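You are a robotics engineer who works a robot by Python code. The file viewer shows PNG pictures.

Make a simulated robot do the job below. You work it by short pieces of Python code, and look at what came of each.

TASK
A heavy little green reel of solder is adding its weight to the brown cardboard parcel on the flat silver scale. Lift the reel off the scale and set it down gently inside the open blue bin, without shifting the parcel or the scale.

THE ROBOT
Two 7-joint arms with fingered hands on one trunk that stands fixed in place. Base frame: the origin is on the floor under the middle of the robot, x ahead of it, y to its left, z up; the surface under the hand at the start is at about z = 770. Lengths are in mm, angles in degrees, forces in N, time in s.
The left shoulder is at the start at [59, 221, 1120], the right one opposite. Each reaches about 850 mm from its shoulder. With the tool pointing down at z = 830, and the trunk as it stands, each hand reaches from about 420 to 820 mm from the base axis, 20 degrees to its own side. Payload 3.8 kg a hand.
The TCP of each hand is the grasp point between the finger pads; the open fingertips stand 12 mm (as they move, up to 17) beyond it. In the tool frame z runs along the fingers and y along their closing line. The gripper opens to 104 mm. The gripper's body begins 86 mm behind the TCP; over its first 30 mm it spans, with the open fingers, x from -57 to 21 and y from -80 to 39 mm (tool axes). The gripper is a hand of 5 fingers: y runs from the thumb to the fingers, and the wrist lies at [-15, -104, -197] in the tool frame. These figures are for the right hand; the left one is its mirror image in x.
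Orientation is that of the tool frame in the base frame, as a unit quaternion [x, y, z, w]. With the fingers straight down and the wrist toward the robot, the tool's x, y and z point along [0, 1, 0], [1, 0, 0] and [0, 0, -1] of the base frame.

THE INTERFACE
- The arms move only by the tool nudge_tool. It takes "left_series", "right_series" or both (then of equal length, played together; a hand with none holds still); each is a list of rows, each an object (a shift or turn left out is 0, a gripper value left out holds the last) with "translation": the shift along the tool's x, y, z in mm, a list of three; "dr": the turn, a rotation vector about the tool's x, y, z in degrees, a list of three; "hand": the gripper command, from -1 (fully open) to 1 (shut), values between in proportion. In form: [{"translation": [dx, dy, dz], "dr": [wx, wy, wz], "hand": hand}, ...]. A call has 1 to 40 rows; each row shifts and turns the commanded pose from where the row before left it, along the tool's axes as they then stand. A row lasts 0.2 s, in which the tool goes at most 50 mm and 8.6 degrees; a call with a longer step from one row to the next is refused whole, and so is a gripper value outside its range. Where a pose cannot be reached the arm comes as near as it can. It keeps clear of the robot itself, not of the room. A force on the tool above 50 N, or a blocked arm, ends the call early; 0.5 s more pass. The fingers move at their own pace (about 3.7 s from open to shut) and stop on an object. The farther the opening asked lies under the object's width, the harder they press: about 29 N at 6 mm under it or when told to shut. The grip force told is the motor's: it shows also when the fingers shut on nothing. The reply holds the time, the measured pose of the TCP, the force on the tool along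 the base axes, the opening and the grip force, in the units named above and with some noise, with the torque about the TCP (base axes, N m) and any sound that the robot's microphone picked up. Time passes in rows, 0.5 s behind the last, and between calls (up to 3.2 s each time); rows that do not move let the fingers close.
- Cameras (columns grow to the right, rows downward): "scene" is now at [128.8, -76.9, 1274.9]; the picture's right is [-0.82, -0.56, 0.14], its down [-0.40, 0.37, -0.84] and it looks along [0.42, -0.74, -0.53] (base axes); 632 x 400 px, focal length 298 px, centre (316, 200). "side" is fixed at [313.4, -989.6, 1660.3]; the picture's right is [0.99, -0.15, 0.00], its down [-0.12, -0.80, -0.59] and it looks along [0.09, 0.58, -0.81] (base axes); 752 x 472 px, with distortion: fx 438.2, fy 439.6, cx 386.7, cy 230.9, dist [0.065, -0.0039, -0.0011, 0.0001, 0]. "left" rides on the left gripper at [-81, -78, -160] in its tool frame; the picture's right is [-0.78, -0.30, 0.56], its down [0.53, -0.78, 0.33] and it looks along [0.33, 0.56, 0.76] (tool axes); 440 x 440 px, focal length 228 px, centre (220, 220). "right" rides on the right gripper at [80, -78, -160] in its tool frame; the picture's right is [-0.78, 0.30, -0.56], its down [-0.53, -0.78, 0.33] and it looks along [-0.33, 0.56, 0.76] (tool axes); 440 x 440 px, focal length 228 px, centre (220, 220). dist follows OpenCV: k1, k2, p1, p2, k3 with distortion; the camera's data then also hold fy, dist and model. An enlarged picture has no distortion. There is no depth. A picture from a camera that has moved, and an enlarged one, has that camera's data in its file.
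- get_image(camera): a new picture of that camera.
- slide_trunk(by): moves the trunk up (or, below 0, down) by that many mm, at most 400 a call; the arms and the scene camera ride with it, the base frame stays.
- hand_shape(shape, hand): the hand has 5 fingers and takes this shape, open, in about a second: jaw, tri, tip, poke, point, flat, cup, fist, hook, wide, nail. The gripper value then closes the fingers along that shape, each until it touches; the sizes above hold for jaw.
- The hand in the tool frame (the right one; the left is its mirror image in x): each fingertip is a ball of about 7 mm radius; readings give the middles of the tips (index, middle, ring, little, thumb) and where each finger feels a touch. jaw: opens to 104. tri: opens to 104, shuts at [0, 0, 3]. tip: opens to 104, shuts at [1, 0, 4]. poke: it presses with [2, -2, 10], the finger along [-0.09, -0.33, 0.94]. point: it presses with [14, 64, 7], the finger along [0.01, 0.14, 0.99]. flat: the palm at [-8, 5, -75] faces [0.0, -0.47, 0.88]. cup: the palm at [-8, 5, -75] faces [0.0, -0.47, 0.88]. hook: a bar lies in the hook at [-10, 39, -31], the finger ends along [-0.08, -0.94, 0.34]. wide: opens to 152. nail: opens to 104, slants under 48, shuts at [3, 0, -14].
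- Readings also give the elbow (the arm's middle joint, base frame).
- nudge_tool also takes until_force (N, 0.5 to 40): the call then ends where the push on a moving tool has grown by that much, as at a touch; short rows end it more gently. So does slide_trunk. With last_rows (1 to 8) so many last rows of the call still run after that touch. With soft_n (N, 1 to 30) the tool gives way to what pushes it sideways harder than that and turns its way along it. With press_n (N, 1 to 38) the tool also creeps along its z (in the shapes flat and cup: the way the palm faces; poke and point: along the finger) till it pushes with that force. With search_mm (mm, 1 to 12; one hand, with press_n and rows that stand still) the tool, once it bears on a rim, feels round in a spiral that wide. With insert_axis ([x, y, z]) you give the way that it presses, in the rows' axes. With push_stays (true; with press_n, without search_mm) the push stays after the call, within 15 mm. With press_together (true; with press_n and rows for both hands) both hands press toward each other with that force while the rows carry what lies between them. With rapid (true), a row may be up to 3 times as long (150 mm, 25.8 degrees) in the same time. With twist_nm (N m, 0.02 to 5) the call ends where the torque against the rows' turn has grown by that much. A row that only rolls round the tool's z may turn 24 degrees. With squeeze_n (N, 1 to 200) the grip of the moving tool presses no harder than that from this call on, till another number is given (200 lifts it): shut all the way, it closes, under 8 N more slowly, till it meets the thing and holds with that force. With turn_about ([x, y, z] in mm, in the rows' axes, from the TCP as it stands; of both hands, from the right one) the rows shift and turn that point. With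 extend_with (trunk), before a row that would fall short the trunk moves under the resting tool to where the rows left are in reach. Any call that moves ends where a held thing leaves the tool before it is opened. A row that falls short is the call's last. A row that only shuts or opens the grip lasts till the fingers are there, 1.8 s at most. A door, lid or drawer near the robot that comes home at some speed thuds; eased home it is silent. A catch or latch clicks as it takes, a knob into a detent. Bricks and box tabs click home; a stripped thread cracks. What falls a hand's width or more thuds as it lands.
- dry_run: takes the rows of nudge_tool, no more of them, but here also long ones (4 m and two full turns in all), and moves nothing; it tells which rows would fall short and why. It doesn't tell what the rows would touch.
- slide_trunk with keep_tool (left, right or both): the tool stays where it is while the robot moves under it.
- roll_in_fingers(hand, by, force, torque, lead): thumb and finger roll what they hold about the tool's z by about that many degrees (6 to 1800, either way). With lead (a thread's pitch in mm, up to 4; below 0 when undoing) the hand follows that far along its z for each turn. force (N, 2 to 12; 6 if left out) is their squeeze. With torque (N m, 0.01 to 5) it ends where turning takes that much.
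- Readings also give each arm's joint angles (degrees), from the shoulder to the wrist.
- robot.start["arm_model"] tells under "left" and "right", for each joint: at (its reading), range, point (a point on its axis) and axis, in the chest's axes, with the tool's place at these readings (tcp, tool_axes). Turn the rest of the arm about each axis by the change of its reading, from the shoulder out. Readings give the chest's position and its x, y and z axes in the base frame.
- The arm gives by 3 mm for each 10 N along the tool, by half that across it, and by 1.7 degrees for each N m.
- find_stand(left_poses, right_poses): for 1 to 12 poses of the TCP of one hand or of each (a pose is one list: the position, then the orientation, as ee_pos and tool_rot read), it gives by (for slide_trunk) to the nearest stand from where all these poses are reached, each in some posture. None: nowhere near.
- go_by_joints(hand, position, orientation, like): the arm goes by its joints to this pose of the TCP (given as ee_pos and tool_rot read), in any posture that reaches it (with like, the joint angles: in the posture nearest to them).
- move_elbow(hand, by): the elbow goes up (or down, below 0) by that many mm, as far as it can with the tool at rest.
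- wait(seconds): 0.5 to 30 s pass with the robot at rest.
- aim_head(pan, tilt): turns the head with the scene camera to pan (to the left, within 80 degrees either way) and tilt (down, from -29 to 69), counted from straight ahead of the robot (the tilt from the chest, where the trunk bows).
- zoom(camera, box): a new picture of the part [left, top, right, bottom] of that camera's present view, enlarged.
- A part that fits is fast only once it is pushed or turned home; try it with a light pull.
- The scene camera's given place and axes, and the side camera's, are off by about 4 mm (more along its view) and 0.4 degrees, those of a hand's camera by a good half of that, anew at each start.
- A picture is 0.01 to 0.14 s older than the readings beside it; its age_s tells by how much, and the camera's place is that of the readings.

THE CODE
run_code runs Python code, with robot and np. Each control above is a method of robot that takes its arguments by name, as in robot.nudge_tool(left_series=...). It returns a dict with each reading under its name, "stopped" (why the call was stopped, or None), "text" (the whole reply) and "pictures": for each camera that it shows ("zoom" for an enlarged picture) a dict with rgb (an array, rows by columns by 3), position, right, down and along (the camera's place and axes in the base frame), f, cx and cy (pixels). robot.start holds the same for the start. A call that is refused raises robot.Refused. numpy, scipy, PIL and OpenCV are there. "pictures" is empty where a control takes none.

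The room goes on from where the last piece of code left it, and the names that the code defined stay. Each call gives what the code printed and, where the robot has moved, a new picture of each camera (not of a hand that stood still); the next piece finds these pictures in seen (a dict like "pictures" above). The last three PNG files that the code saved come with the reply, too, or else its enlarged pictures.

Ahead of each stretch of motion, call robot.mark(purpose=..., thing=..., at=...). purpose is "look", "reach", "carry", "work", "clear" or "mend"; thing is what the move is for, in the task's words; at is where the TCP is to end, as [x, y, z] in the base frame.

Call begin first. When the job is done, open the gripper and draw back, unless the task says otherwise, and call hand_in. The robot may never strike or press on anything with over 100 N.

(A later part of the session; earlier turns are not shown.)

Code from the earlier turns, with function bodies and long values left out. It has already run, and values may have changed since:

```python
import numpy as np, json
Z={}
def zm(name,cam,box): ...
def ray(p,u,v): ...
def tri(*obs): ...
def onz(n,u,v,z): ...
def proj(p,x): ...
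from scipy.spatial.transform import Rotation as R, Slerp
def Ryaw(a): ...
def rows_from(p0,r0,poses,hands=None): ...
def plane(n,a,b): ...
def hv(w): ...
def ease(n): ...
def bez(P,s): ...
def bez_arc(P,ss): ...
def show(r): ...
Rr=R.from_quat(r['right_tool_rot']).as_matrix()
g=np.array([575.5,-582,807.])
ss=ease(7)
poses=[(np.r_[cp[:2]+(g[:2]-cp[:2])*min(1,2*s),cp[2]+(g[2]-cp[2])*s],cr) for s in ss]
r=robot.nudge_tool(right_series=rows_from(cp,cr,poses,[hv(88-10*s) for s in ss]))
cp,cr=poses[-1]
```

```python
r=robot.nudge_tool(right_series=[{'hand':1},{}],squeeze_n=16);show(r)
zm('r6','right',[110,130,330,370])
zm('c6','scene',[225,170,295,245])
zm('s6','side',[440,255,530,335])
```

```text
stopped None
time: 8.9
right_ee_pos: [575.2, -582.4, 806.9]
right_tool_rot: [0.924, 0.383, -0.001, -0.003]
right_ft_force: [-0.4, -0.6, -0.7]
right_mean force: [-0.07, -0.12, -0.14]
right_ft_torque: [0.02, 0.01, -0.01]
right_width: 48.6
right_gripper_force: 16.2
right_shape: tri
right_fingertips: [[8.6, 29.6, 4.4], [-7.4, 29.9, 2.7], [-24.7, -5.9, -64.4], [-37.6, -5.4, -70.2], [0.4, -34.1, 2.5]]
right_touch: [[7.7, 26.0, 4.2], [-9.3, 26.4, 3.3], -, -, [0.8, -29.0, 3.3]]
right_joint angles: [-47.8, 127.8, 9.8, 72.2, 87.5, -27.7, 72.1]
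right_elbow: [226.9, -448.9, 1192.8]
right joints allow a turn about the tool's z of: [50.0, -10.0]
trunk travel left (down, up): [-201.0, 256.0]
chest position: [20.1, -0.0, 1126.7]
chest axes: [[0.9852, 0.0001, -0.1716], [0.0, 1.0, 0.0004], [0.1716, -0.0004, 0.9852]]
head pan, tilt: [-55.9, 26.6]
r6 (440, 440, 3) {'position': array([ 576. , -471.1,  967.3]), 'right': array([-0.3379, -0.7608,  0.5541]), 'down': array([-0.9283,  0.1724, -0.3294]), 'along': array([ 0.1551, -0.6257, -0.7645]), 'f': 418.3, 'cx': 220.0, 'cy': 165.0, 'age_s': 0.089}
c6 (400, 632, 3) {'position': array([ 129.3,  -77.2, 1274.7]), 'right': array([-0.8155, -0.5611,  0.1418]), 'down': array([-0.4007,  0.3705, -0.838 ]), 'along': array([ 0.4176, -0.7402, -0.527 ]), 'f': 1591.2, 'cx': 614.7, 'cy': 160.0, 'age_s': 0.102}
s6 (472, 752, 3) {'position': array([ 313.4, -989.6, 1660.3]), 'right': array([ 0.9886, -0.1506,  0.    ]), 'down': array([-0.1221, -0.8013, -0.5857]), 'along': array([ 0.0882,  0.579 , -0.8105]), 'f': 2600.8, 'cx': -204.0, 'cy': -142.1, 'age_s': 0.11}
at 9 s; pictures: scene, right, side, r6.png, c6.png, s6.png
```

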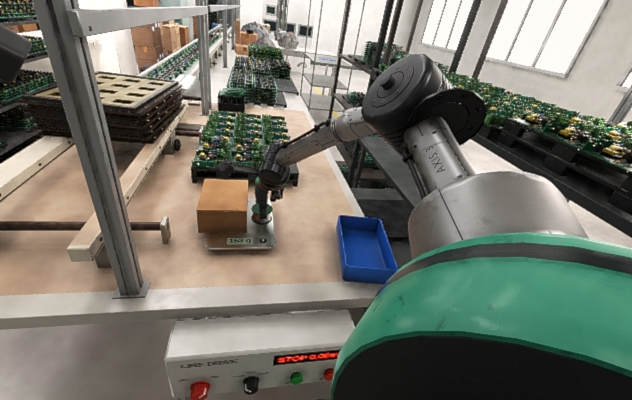

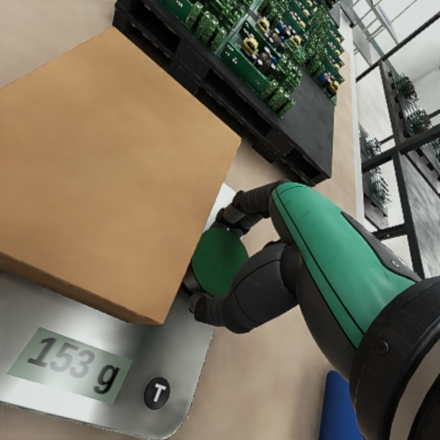

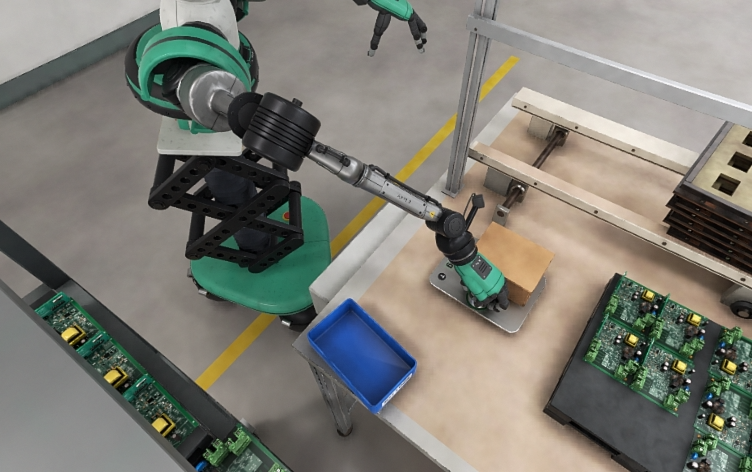

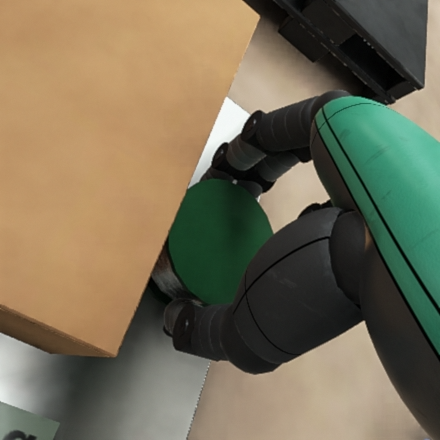

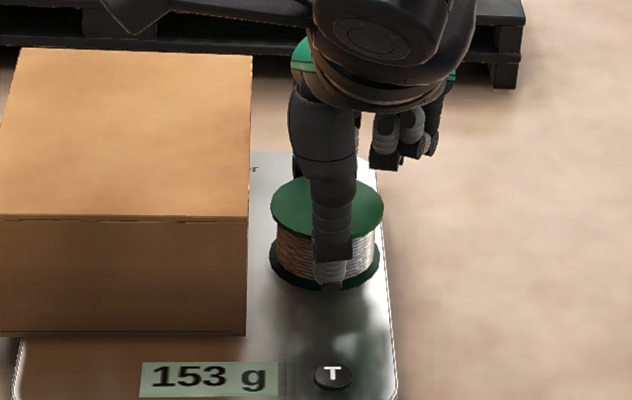

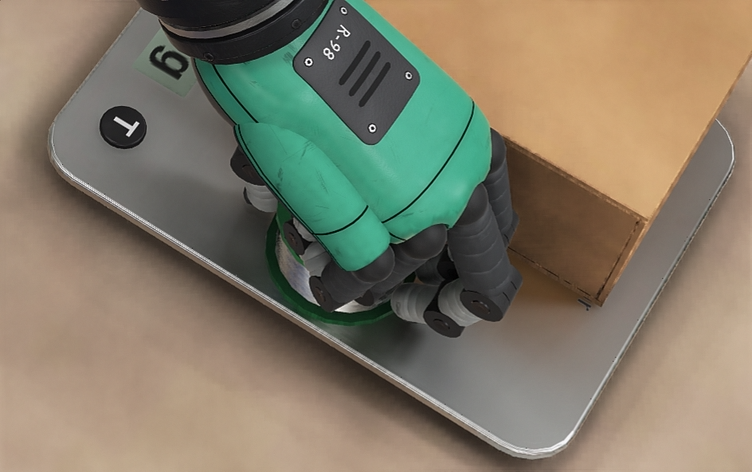

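```python
from scipy.interpolate import BSpline
tgt=np.array([308,-660,835.])
ctrl=np.array([cp,[574.5,-583,845],[566,-591,885],[450,-625,892],[318,-657,892],[308,-660,870],tgt])
k=3;n=len(ctrl);kn=np.r_[[0]*k,np.linspace(0,1,n-k+1),[1]*k]
sp=BSpline(kn,ctrl,k)
N=22;t=np.arange(1,N+1)/N;ss=0.45*t+0.55*ease(N)
pts=sp(ss)
fr=np.clip((cp[0]-pts[:,0])/(cp[0]-tgt[0]),0,1)
poses=[(p,Ryaw(-45-9*f)) for p,f in zip(pts,fr)]
rows=rows_from(cp,cr,poses)
print(np.c_[pts,[np.linalg.norm(x['translation']) for x in rows]].round())
d=robot.dry_run(right_series=rows);print(d['text'])
if 'every row is in reach' in d['text'] and max(np.linalg.norm(x['translation']) for x in rows)<50:
    robot.mark(purpose='carry',thing='green reel of solder',at=[308,-660,795])
    r=robot.nudge_tool(right_series=rows);show(r)
    cp,cr=poses[-1]
    zm('s7','side',[420,210,570,345])
    zm('c7','scene',[320,190,425,295])
    zm('s8','side',[295,285,430,425])
```

```text
[[ 575. -582.  817.   10.]
 [ 574. -583.  828.   11.]
 [ 573. -584.  840.   12.]
 [ 570. -586.  852.   12.]
 [ 565. -588.  862.   12.]
 [ 556. -592.  871.   13.]
 [ 543. -597.  879.   15.]
 [ 525. -602.  884.   20.]
 [ 503. -609.  888.   24.]
 [ 476. -617.  890.   28.]
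 [ 447. -625.  891.   30.]
 [ 418. -632.  891.   31.]
 [ 389. -640.  891.   29.]
 [ 364. -646.  890.   26.]
 [ 344. -651.  888.   21.]
 [ 329. -655.  884.   16.]
 [ 319. -657.  879.   11.]
 [ 314. -658.  872.    9.]
 [ 310. -659.  863.    9.]
 [ 309. -660.  854.   10.]
 [ 308. -660.  844.   10.]
 [ 308. -660.  835.    9.]]
every row is in reach
right fingertips at the last pose, as now bent (base frame): [[333.0, -678.0, 831.0], [320.0, -688.0, 832.0], [285.0, -669.0, 900.0], [275.0, -676.0, 905.0], [288.0, -632.0, 832.0]]
stopped None
time: 13.8
right_ee_pos: [309.1, -659.5, 835.2]
right_tool_rot: [0.951, 0.31, -0.001, -0.001]
right_ft_force: [-0.6, -0.2, -2.5]
right_ft_torque: [-0.03, 0.01, 0.04]
right_width: 46.9
right_gripper_force: 16.2
right_shape: tri
right_fingertips: [[8.6, 29.6, 4.4], [-8.8, 30.4, 3.4], [-24.8, -4.6, -66.0], [-36.7, -5.4, -70.0], [-0.2, -34.4, 3.0]]
right_touch: [[7.4, 25.8, 3.8], [-8.0, 25.9, 4.3], -, -, [0.8, -29.7, 2.5]]
right_joint angles: [25.9, 125.6, -65.5, 108.3, 57.4, -20.9, 88.6]
right_elbow: [29.1, -472.4, 1266.9]
right joints allow a turn about the tool's z of: [140.0, -360.0]
trunk travel left (down, up): [-201.0, 256.0]
chest position: [19.8, -0.1, 1127.2]
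chest axes: [[0.9853, 0.0001, -0.1708], [0.0, 1.0, 0.0005], [0.1708, -0.0005, 0.9853]]
head pan, tilt: [-55.9, 26.6]
s7 (472, 752, 3) {'position': array([ 313.4, -989.6, 1660.3]), 'right': array([ 0.9886, -0.1506,  0.    ]), 'down': array([-0.1221, -0.8013, -0.5857]), 'along': array([ 0.0882,  0.579 , -0.8105]), 'f': 1541.1, 'cx': -1.2, 'cy': 73.0, 'age_s': 0.092}
c7 (400, 632, 3) {'position': array([ 128.8,  -77.4, 1275.3]), 'right': array([-0.8156, -0.5611,  0.1411]), 'down': array([-0.4   ,  0.3706, -0.8382]), 'along': array([ 0.418 , -0.7402, -0.5267]), 'f': 1136.5, 'cx': 100.8, 'cy': 38.1, 'age_s': 0.117}
s8 (472, 752, 3) {'position': array([ 313.4, -989.6, 1660.3]), 'right': array([ 0.9886, -0.1506,  0.    ]), 'down': array([-0.1221, -0.8013, -0.5857]), 'along': array([ 0.0882,  0.579 , -0.8105]), 'f': 1501.4, 'cx': 458.3, 'cy': -184.3, 'age_s': 0.092}
at 14 s; pictures: scene, right, side, s7.png, c7.png, s8.png
```

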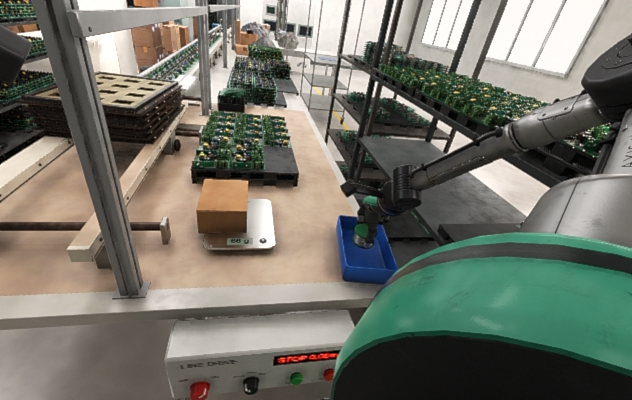

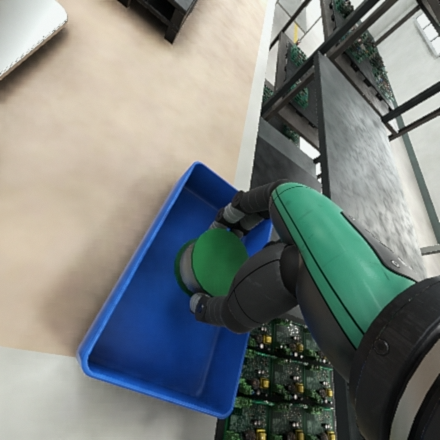

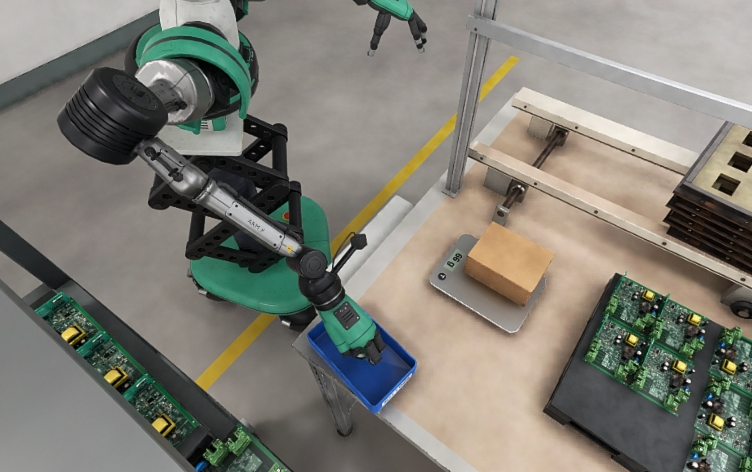

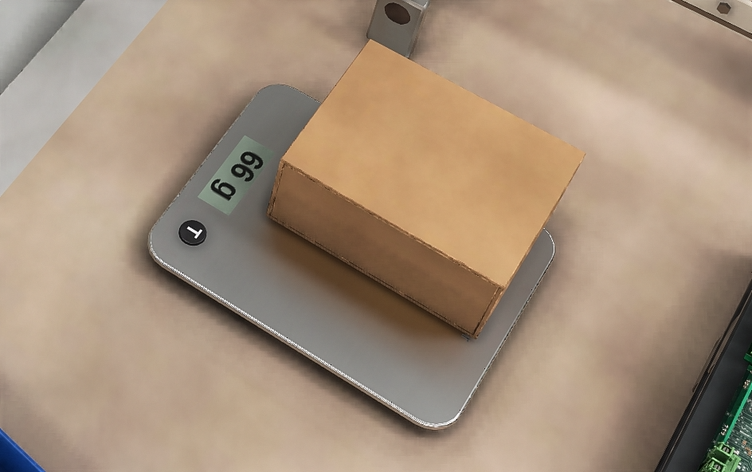

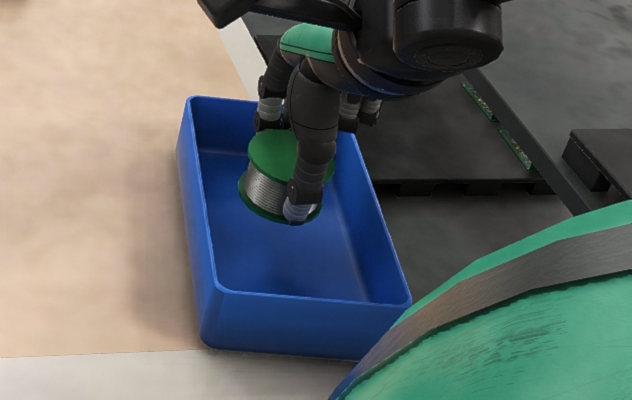

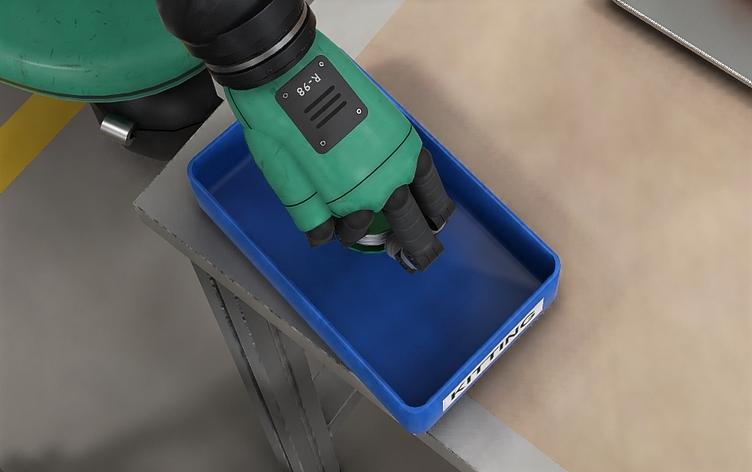

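```python
robot.mark(purpose='carry',thing='green reel of solder',at=[308,-660,794])
steps=[5]*6+[3]+[2]*8
r=robot.nudge_tool(right_series=[{'translation':[0,0,s]} for s in steps],until_force=2.5);show(r)
zm('r9','right',[110,130,330,370])
zm('c9','scene',[320,190,425,295])
zm('s9','side',[295,285,430,425])
```

```text
stopped stopped in row 14 (right hand): the force on the tool changed by as much as was asked; the commanded pose now lies on the row's line, as far along as the tool got
time: 17.0
right_ee_pos: [309.1, -660.5, 793.4]
right_tool_rot: [0.951, 0.31, -0.001, -0.001]
right_ft_force: [-0.3, -0.1, -1.8]
right_ft_torque: [0.0, 0.03, -0.01]
right_width: 46.6
right_gripper_force: 16.0
right_shape: tri
right_fingertips: [[8.6, 29.6, 4.4], [-8.8, 30.4, 3.4], [-24.8, -4.6, -66.0], [-36.7, -5.4, -70.0], [-0.2, -32.9, 2.5]]
right_touch: [[8.9, 26.3, 4.2], [-8.6, 26.5, 4.4], -, -, [0.4, -28.3, 3.0]]
right_joint angles: [30.0, 118.1, -70.0, 105.3, 47.2, -23.2, 94.4]
right_elbow: [26.3, -492.5, 1229.6]
right joints allow a turn about the tool's z of: [150.0, -110.0]
trunk travel left (down, up): [-201.0, 255.0]
chest position: [19.6, 0.1, 1127.2]
chest axes: [[0.9853, 0.0001, -0.1707], [0.0, 1.0, 0.0003], [0.1707, -0.0003, 0.9853]]
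head pan, tilt: [-55.9, 26.6]
stopped in row 14 (right hand): the force on the tool changed by as much as was asked; the commanded pose now lies on the row's line, as far along as the tool got
r9 (440, 440, 3) {'position': array([ 329.1, -549.2,  953.4]), 'right': array([-0.4512, -0.6989,  0.555 ]), 'down': array([-0.8906,  0.3128, -0.33  ]), 'along': array([ 0.057 , -0.6432, -0.7636]), 'f': 418.3, 'cx': 220.0, 'cy': 165.0, 'age_s': 0.102}
c9 (400, 632, 3) {'position': array([ 128.7,  -77.1, 1275.3]), 'right': array([-0.8156, -0.5611,  0.1412]), 'down': array([-0.3999,  0.3704, -0.8384]), 'along': array([ 0.4181, -0.7403, -0.5265]), 'f': 1136.5, 'cx': 100.8, 'cy': 38.1, 'age_s': 0.116}
s9 (472, 752, 3) {'position': array([ 313.4, -989.6, 1660.3]), 'right': array([ 0.9886, -0.1506,  0.    ]), 'down': array([-0.1221, -0.8013, -0.5857]), 'along': array([ 0.0882,  0.579 , -0.8105]), 'f': 1501.4, 'cx': 458.3, 'cy': -184.3, 'age_s': 0.091}
at 17 s; pictures: scene, right, side, r9.png, c9.png, s9.png
```

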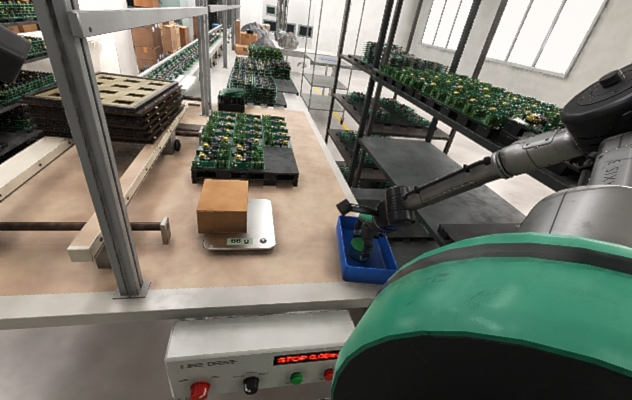

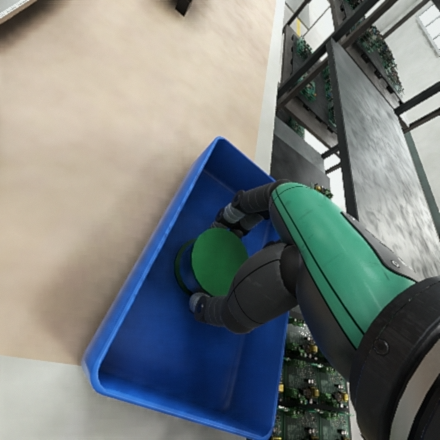

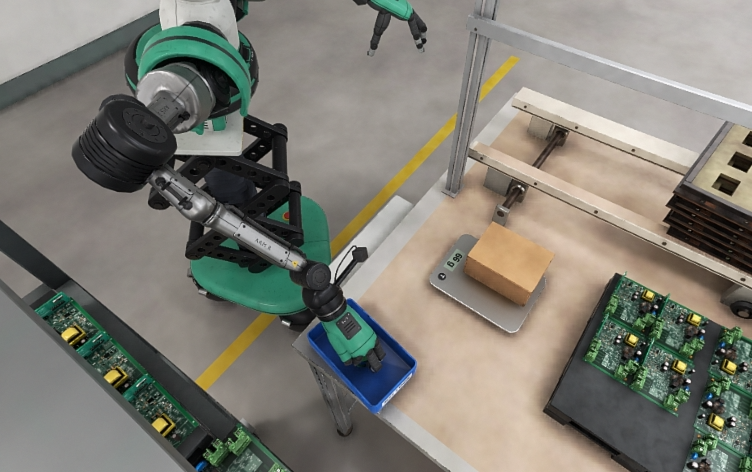

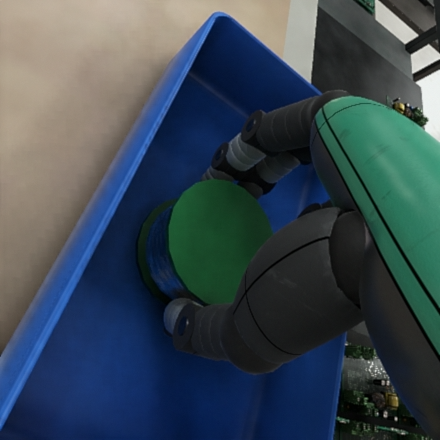

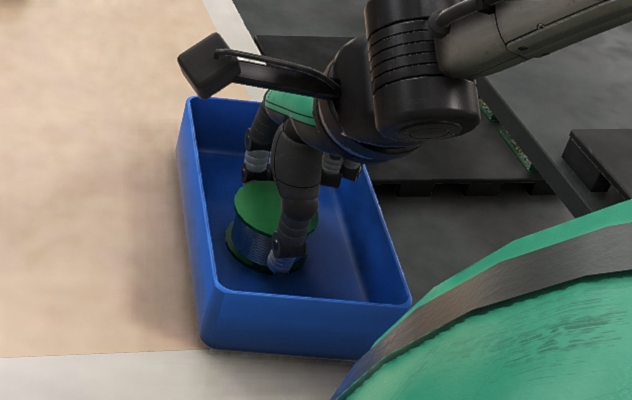

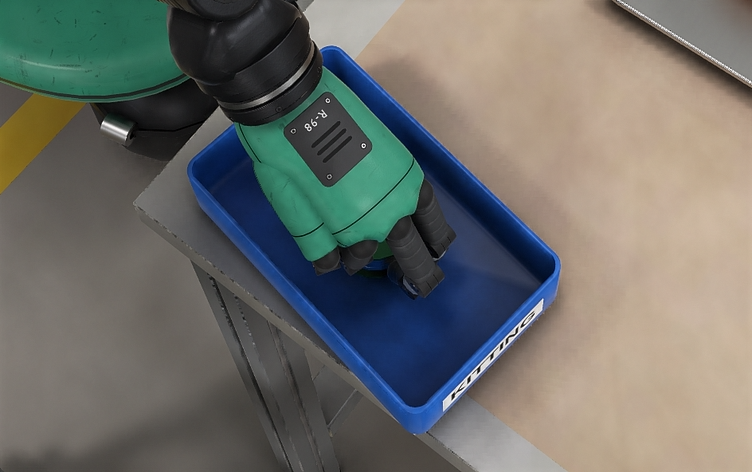

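```python
r=robot.wait(seconds=0.5);show(r)
```

```text
stopped None
time: 17.5
right_ee_pos: [309.2, -660.5, 793.4]
right_tool_rot: [0.951, 0.31, -0.001, -0.001]
right_ft_force: [0.3, 0.8, -2.5]
right_mean force: [-0.01, 0.64, -1.68]
right_ft_torque: [0.02, -0.02, 0.0]
right_width: 46.6
right_gripper_force: 16.1
right_shape: tri
right_fingertips: [[8.6, 29.6, 4.4], [-8.8, 30.4, 3.4], [-24.8, -4.6, -66.0], [-36.7, -5.4, -70.0], [-0.2, -32.9, 2.5]]
right_touch: [[7.6, 26.6, 4.1], [-8.6, 25.3, 4.3], -, -, [1.1, -29.5, 3.0]]
right_joint angles: [30.1, 118.1, -70.0, 105.3, 47.1, -23.3, 94.4]
right_elbow: [26.6, -491.2, 1230.0]
trunk travel left (down, up): [-201.0, 255.0]
chest position: [19.6, 0.1, 1127.2]
chest axes: [[0.9853, 0.0001, -0.1707], [0.0, 1.0, 0.0003], [0.1707, -0.0003, 0.9853]]
head pan, tilt: [-55.9, 26.6]
at 18 s; pictures: scene, side
```

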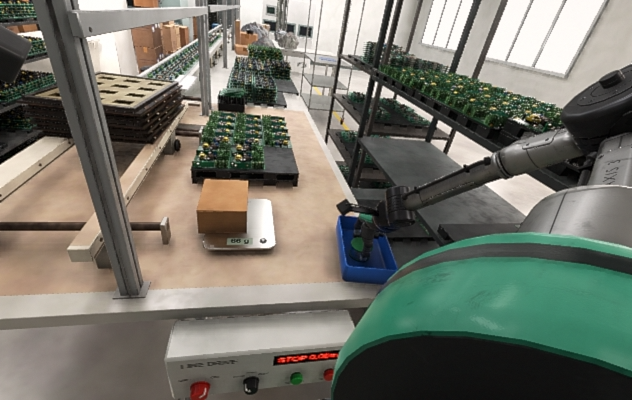

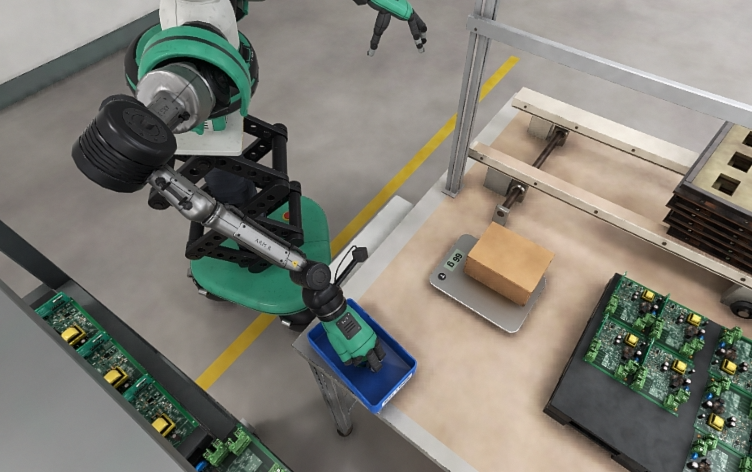

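```python
cp=np.array(r['right_ee_pos']);cr=Ryaw(-54)
end=np.array([345,-595,975.])
robot.mark(purpose='clear',thing='green reel of solder',at=end.tolist())
r=robot.nudge_tool(right_series=[{'hand':hv(84)}]);show(r)
if r['right_width']>74 and r['stopped'] is None:
    ss=ease(11)
    pts=bez_arc([cp,cp+[0,0,90],cp+[0,0,135],end],ss)
    poses=[(p,cr) for p in pts]
    r=robot.nudge_tool(right_series=rows_from(cp,cr,poses,[hv(84+20*min(1,max(0,(s-0.2)/0.6))) for s in ss]));show(r)
zm('s10','side',[420,210,570,345])
zm('c10','scene',[320,200,415,295])
zm('s11','side',[295,285,430,425])
```

```text
stopped None
time: 19.2
right_ee_pos: [310.3, -658.0, 793.1]
right_tool_rot: [0.951, 0.31, -0.001, -0.001]
right_ft_force: [0.2, 0.1, -0.1]
right_mean force: [0.06, -0.21, -0.08]
right_ft_torque: [0.04, -0.01, -0.04]
right_width: 85.9
right_gripper_force: 0.0
right_shape: tri
right_fingertips: [[8.2, 48.8, 3.7], [-9.3, 49.2, 3.9], [-25.5, -5.8, -56.8], [-36.6, -7.4, -63.2], [-0.5, -51.1, 3.4]]
right_joint angles: [30.2, 118.1, -70.2, 105.5, 46.8, -23.3, 94.6]
right_elbow: [26.6, -491.2, 1230.0]
right joints allow a turn about the tool's z of: [150.0, -110.0]
trunk travel left (down, up): [-201.0, 255.0]
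chest position: [19.5, 0.2, 1127.2]
chest axes: [[0.9853, 0.0, -0.1706], [0.0, 1.0, 0.0002], [0.1706, -0.0002, 0.9853]]
head pan, tilt: [-55.9, 26.6]
stopped None
time: 21.8
right_ee_pos: [344.3, -593.0, 973.8]
right_tool_rot: [0.951, 0.31, -0.001, 0.0]
right_ft_force: [0.2, -0.3, -0.8]
right_ft_torque: [0.04, 0.02, 0.01]
right_width: 98.7
right_gripper_force: 0.2
right_shape: tri
right_fingertips: [[9.0, 58.3, 3.1], [-8.7, 59.1, 4.2], [-25.2, -6.9, -56.3], [-35.0, -8.3, -62.1], [0.2, -59.2, 1.7]]
right_joint angles: [42.9, 134.7, -51.7, 118.6, 82.8, -45.0, 66.6]
right_elbow: [-27.2, -445.6, 1288.2]
right joints allow a turn about the tool's z of: [160.0, -140.0]
trunk travel left (down, up): [-201.0, 255.0]
chest position: [19.6, 0.3, 1127.0]
chest axes: [[0.9853, 0.0, -0.1708], [0.0, 1.0, 0.0], [0.1708, 0.0, 0.9853]]
head pan, tilt: [-55.9, 26.6]
s10 (472, 752, 3) {'position': array([ 313.4, -989.6, 1660.3]), 'right': array([ 0.9886, -0.1506,  0.    ]), 'down': array([-0.1221, -0.8013, -0.5857]), 'along': array([ 0.0882,  0.579 , -0.8105]), 'f': 1541.1, 'cx': -1.2, 'cy': 73.0, 'age_s': 0.089}
c10 (400, 632, 3) {'position': array([ 128.7,  -76.8, 1275.1]), 'right': array([-0.8156, -0.561 ,  0.1414]), 'down': array([-0.4   ,  0.3702, -0.8384]), 'along': array([ 0.418 , -0.7404, -0.5264]), 'f': 1256.2, 'cx': 99.2, 'cy': 0.0, 'age_s': 0.114}
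s11 (472, 752, 3) {'position': array([ 313.4, -989.6, 1660.3]), 'right': array([ 0.9886, -0.1506,  0.    ]), 'down': array([-0.1221, -0.8013, -0.5857]), 'along': array([ 0.0882,  0.579 , -0.8105]), 'f': 1501.4, 'cx': 458.3, 'cy': -184.3, 'age_s': 0.089}
at 22 s; pictures: scene, right, side, s10.png, c10.png, s11.png
```

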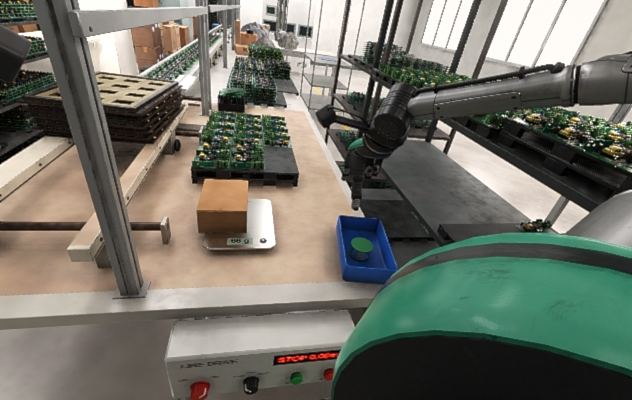

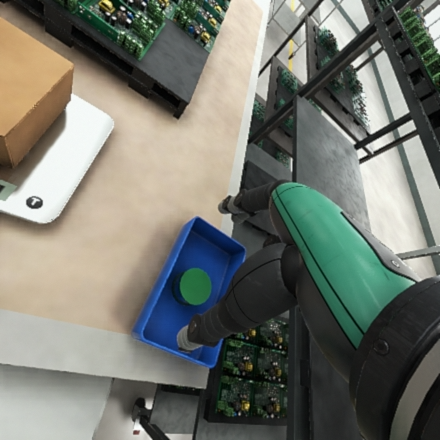

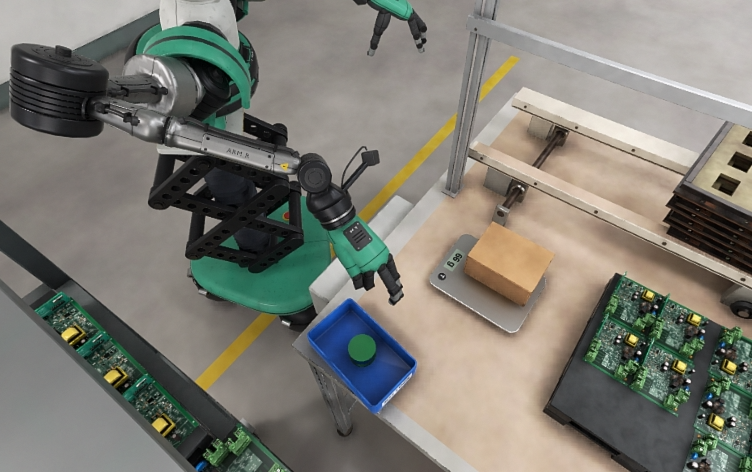

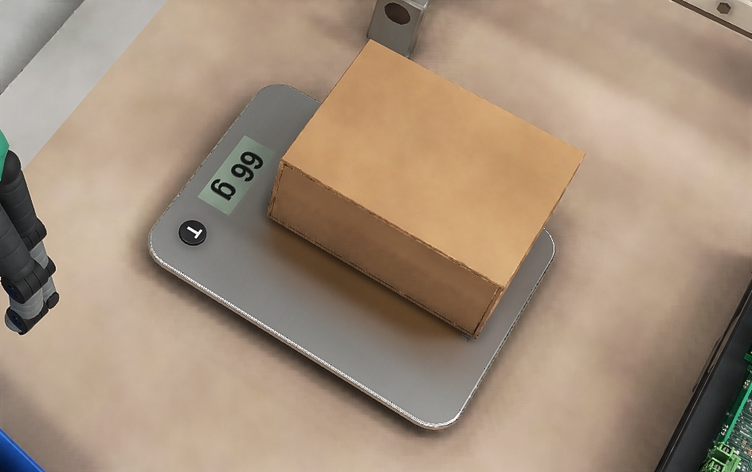

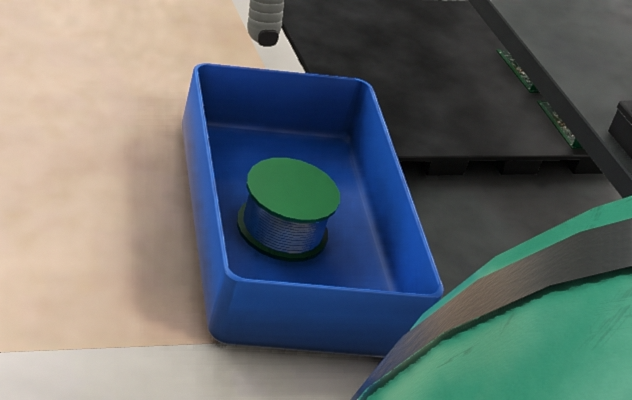

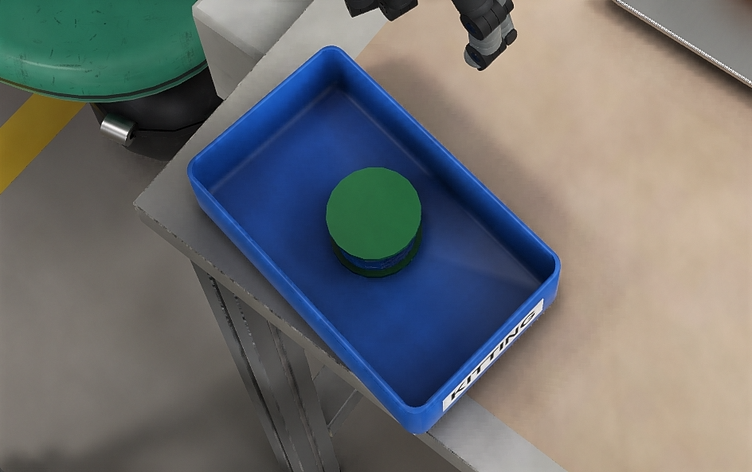

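Request:
hand_in()

```text
Handed in.
```

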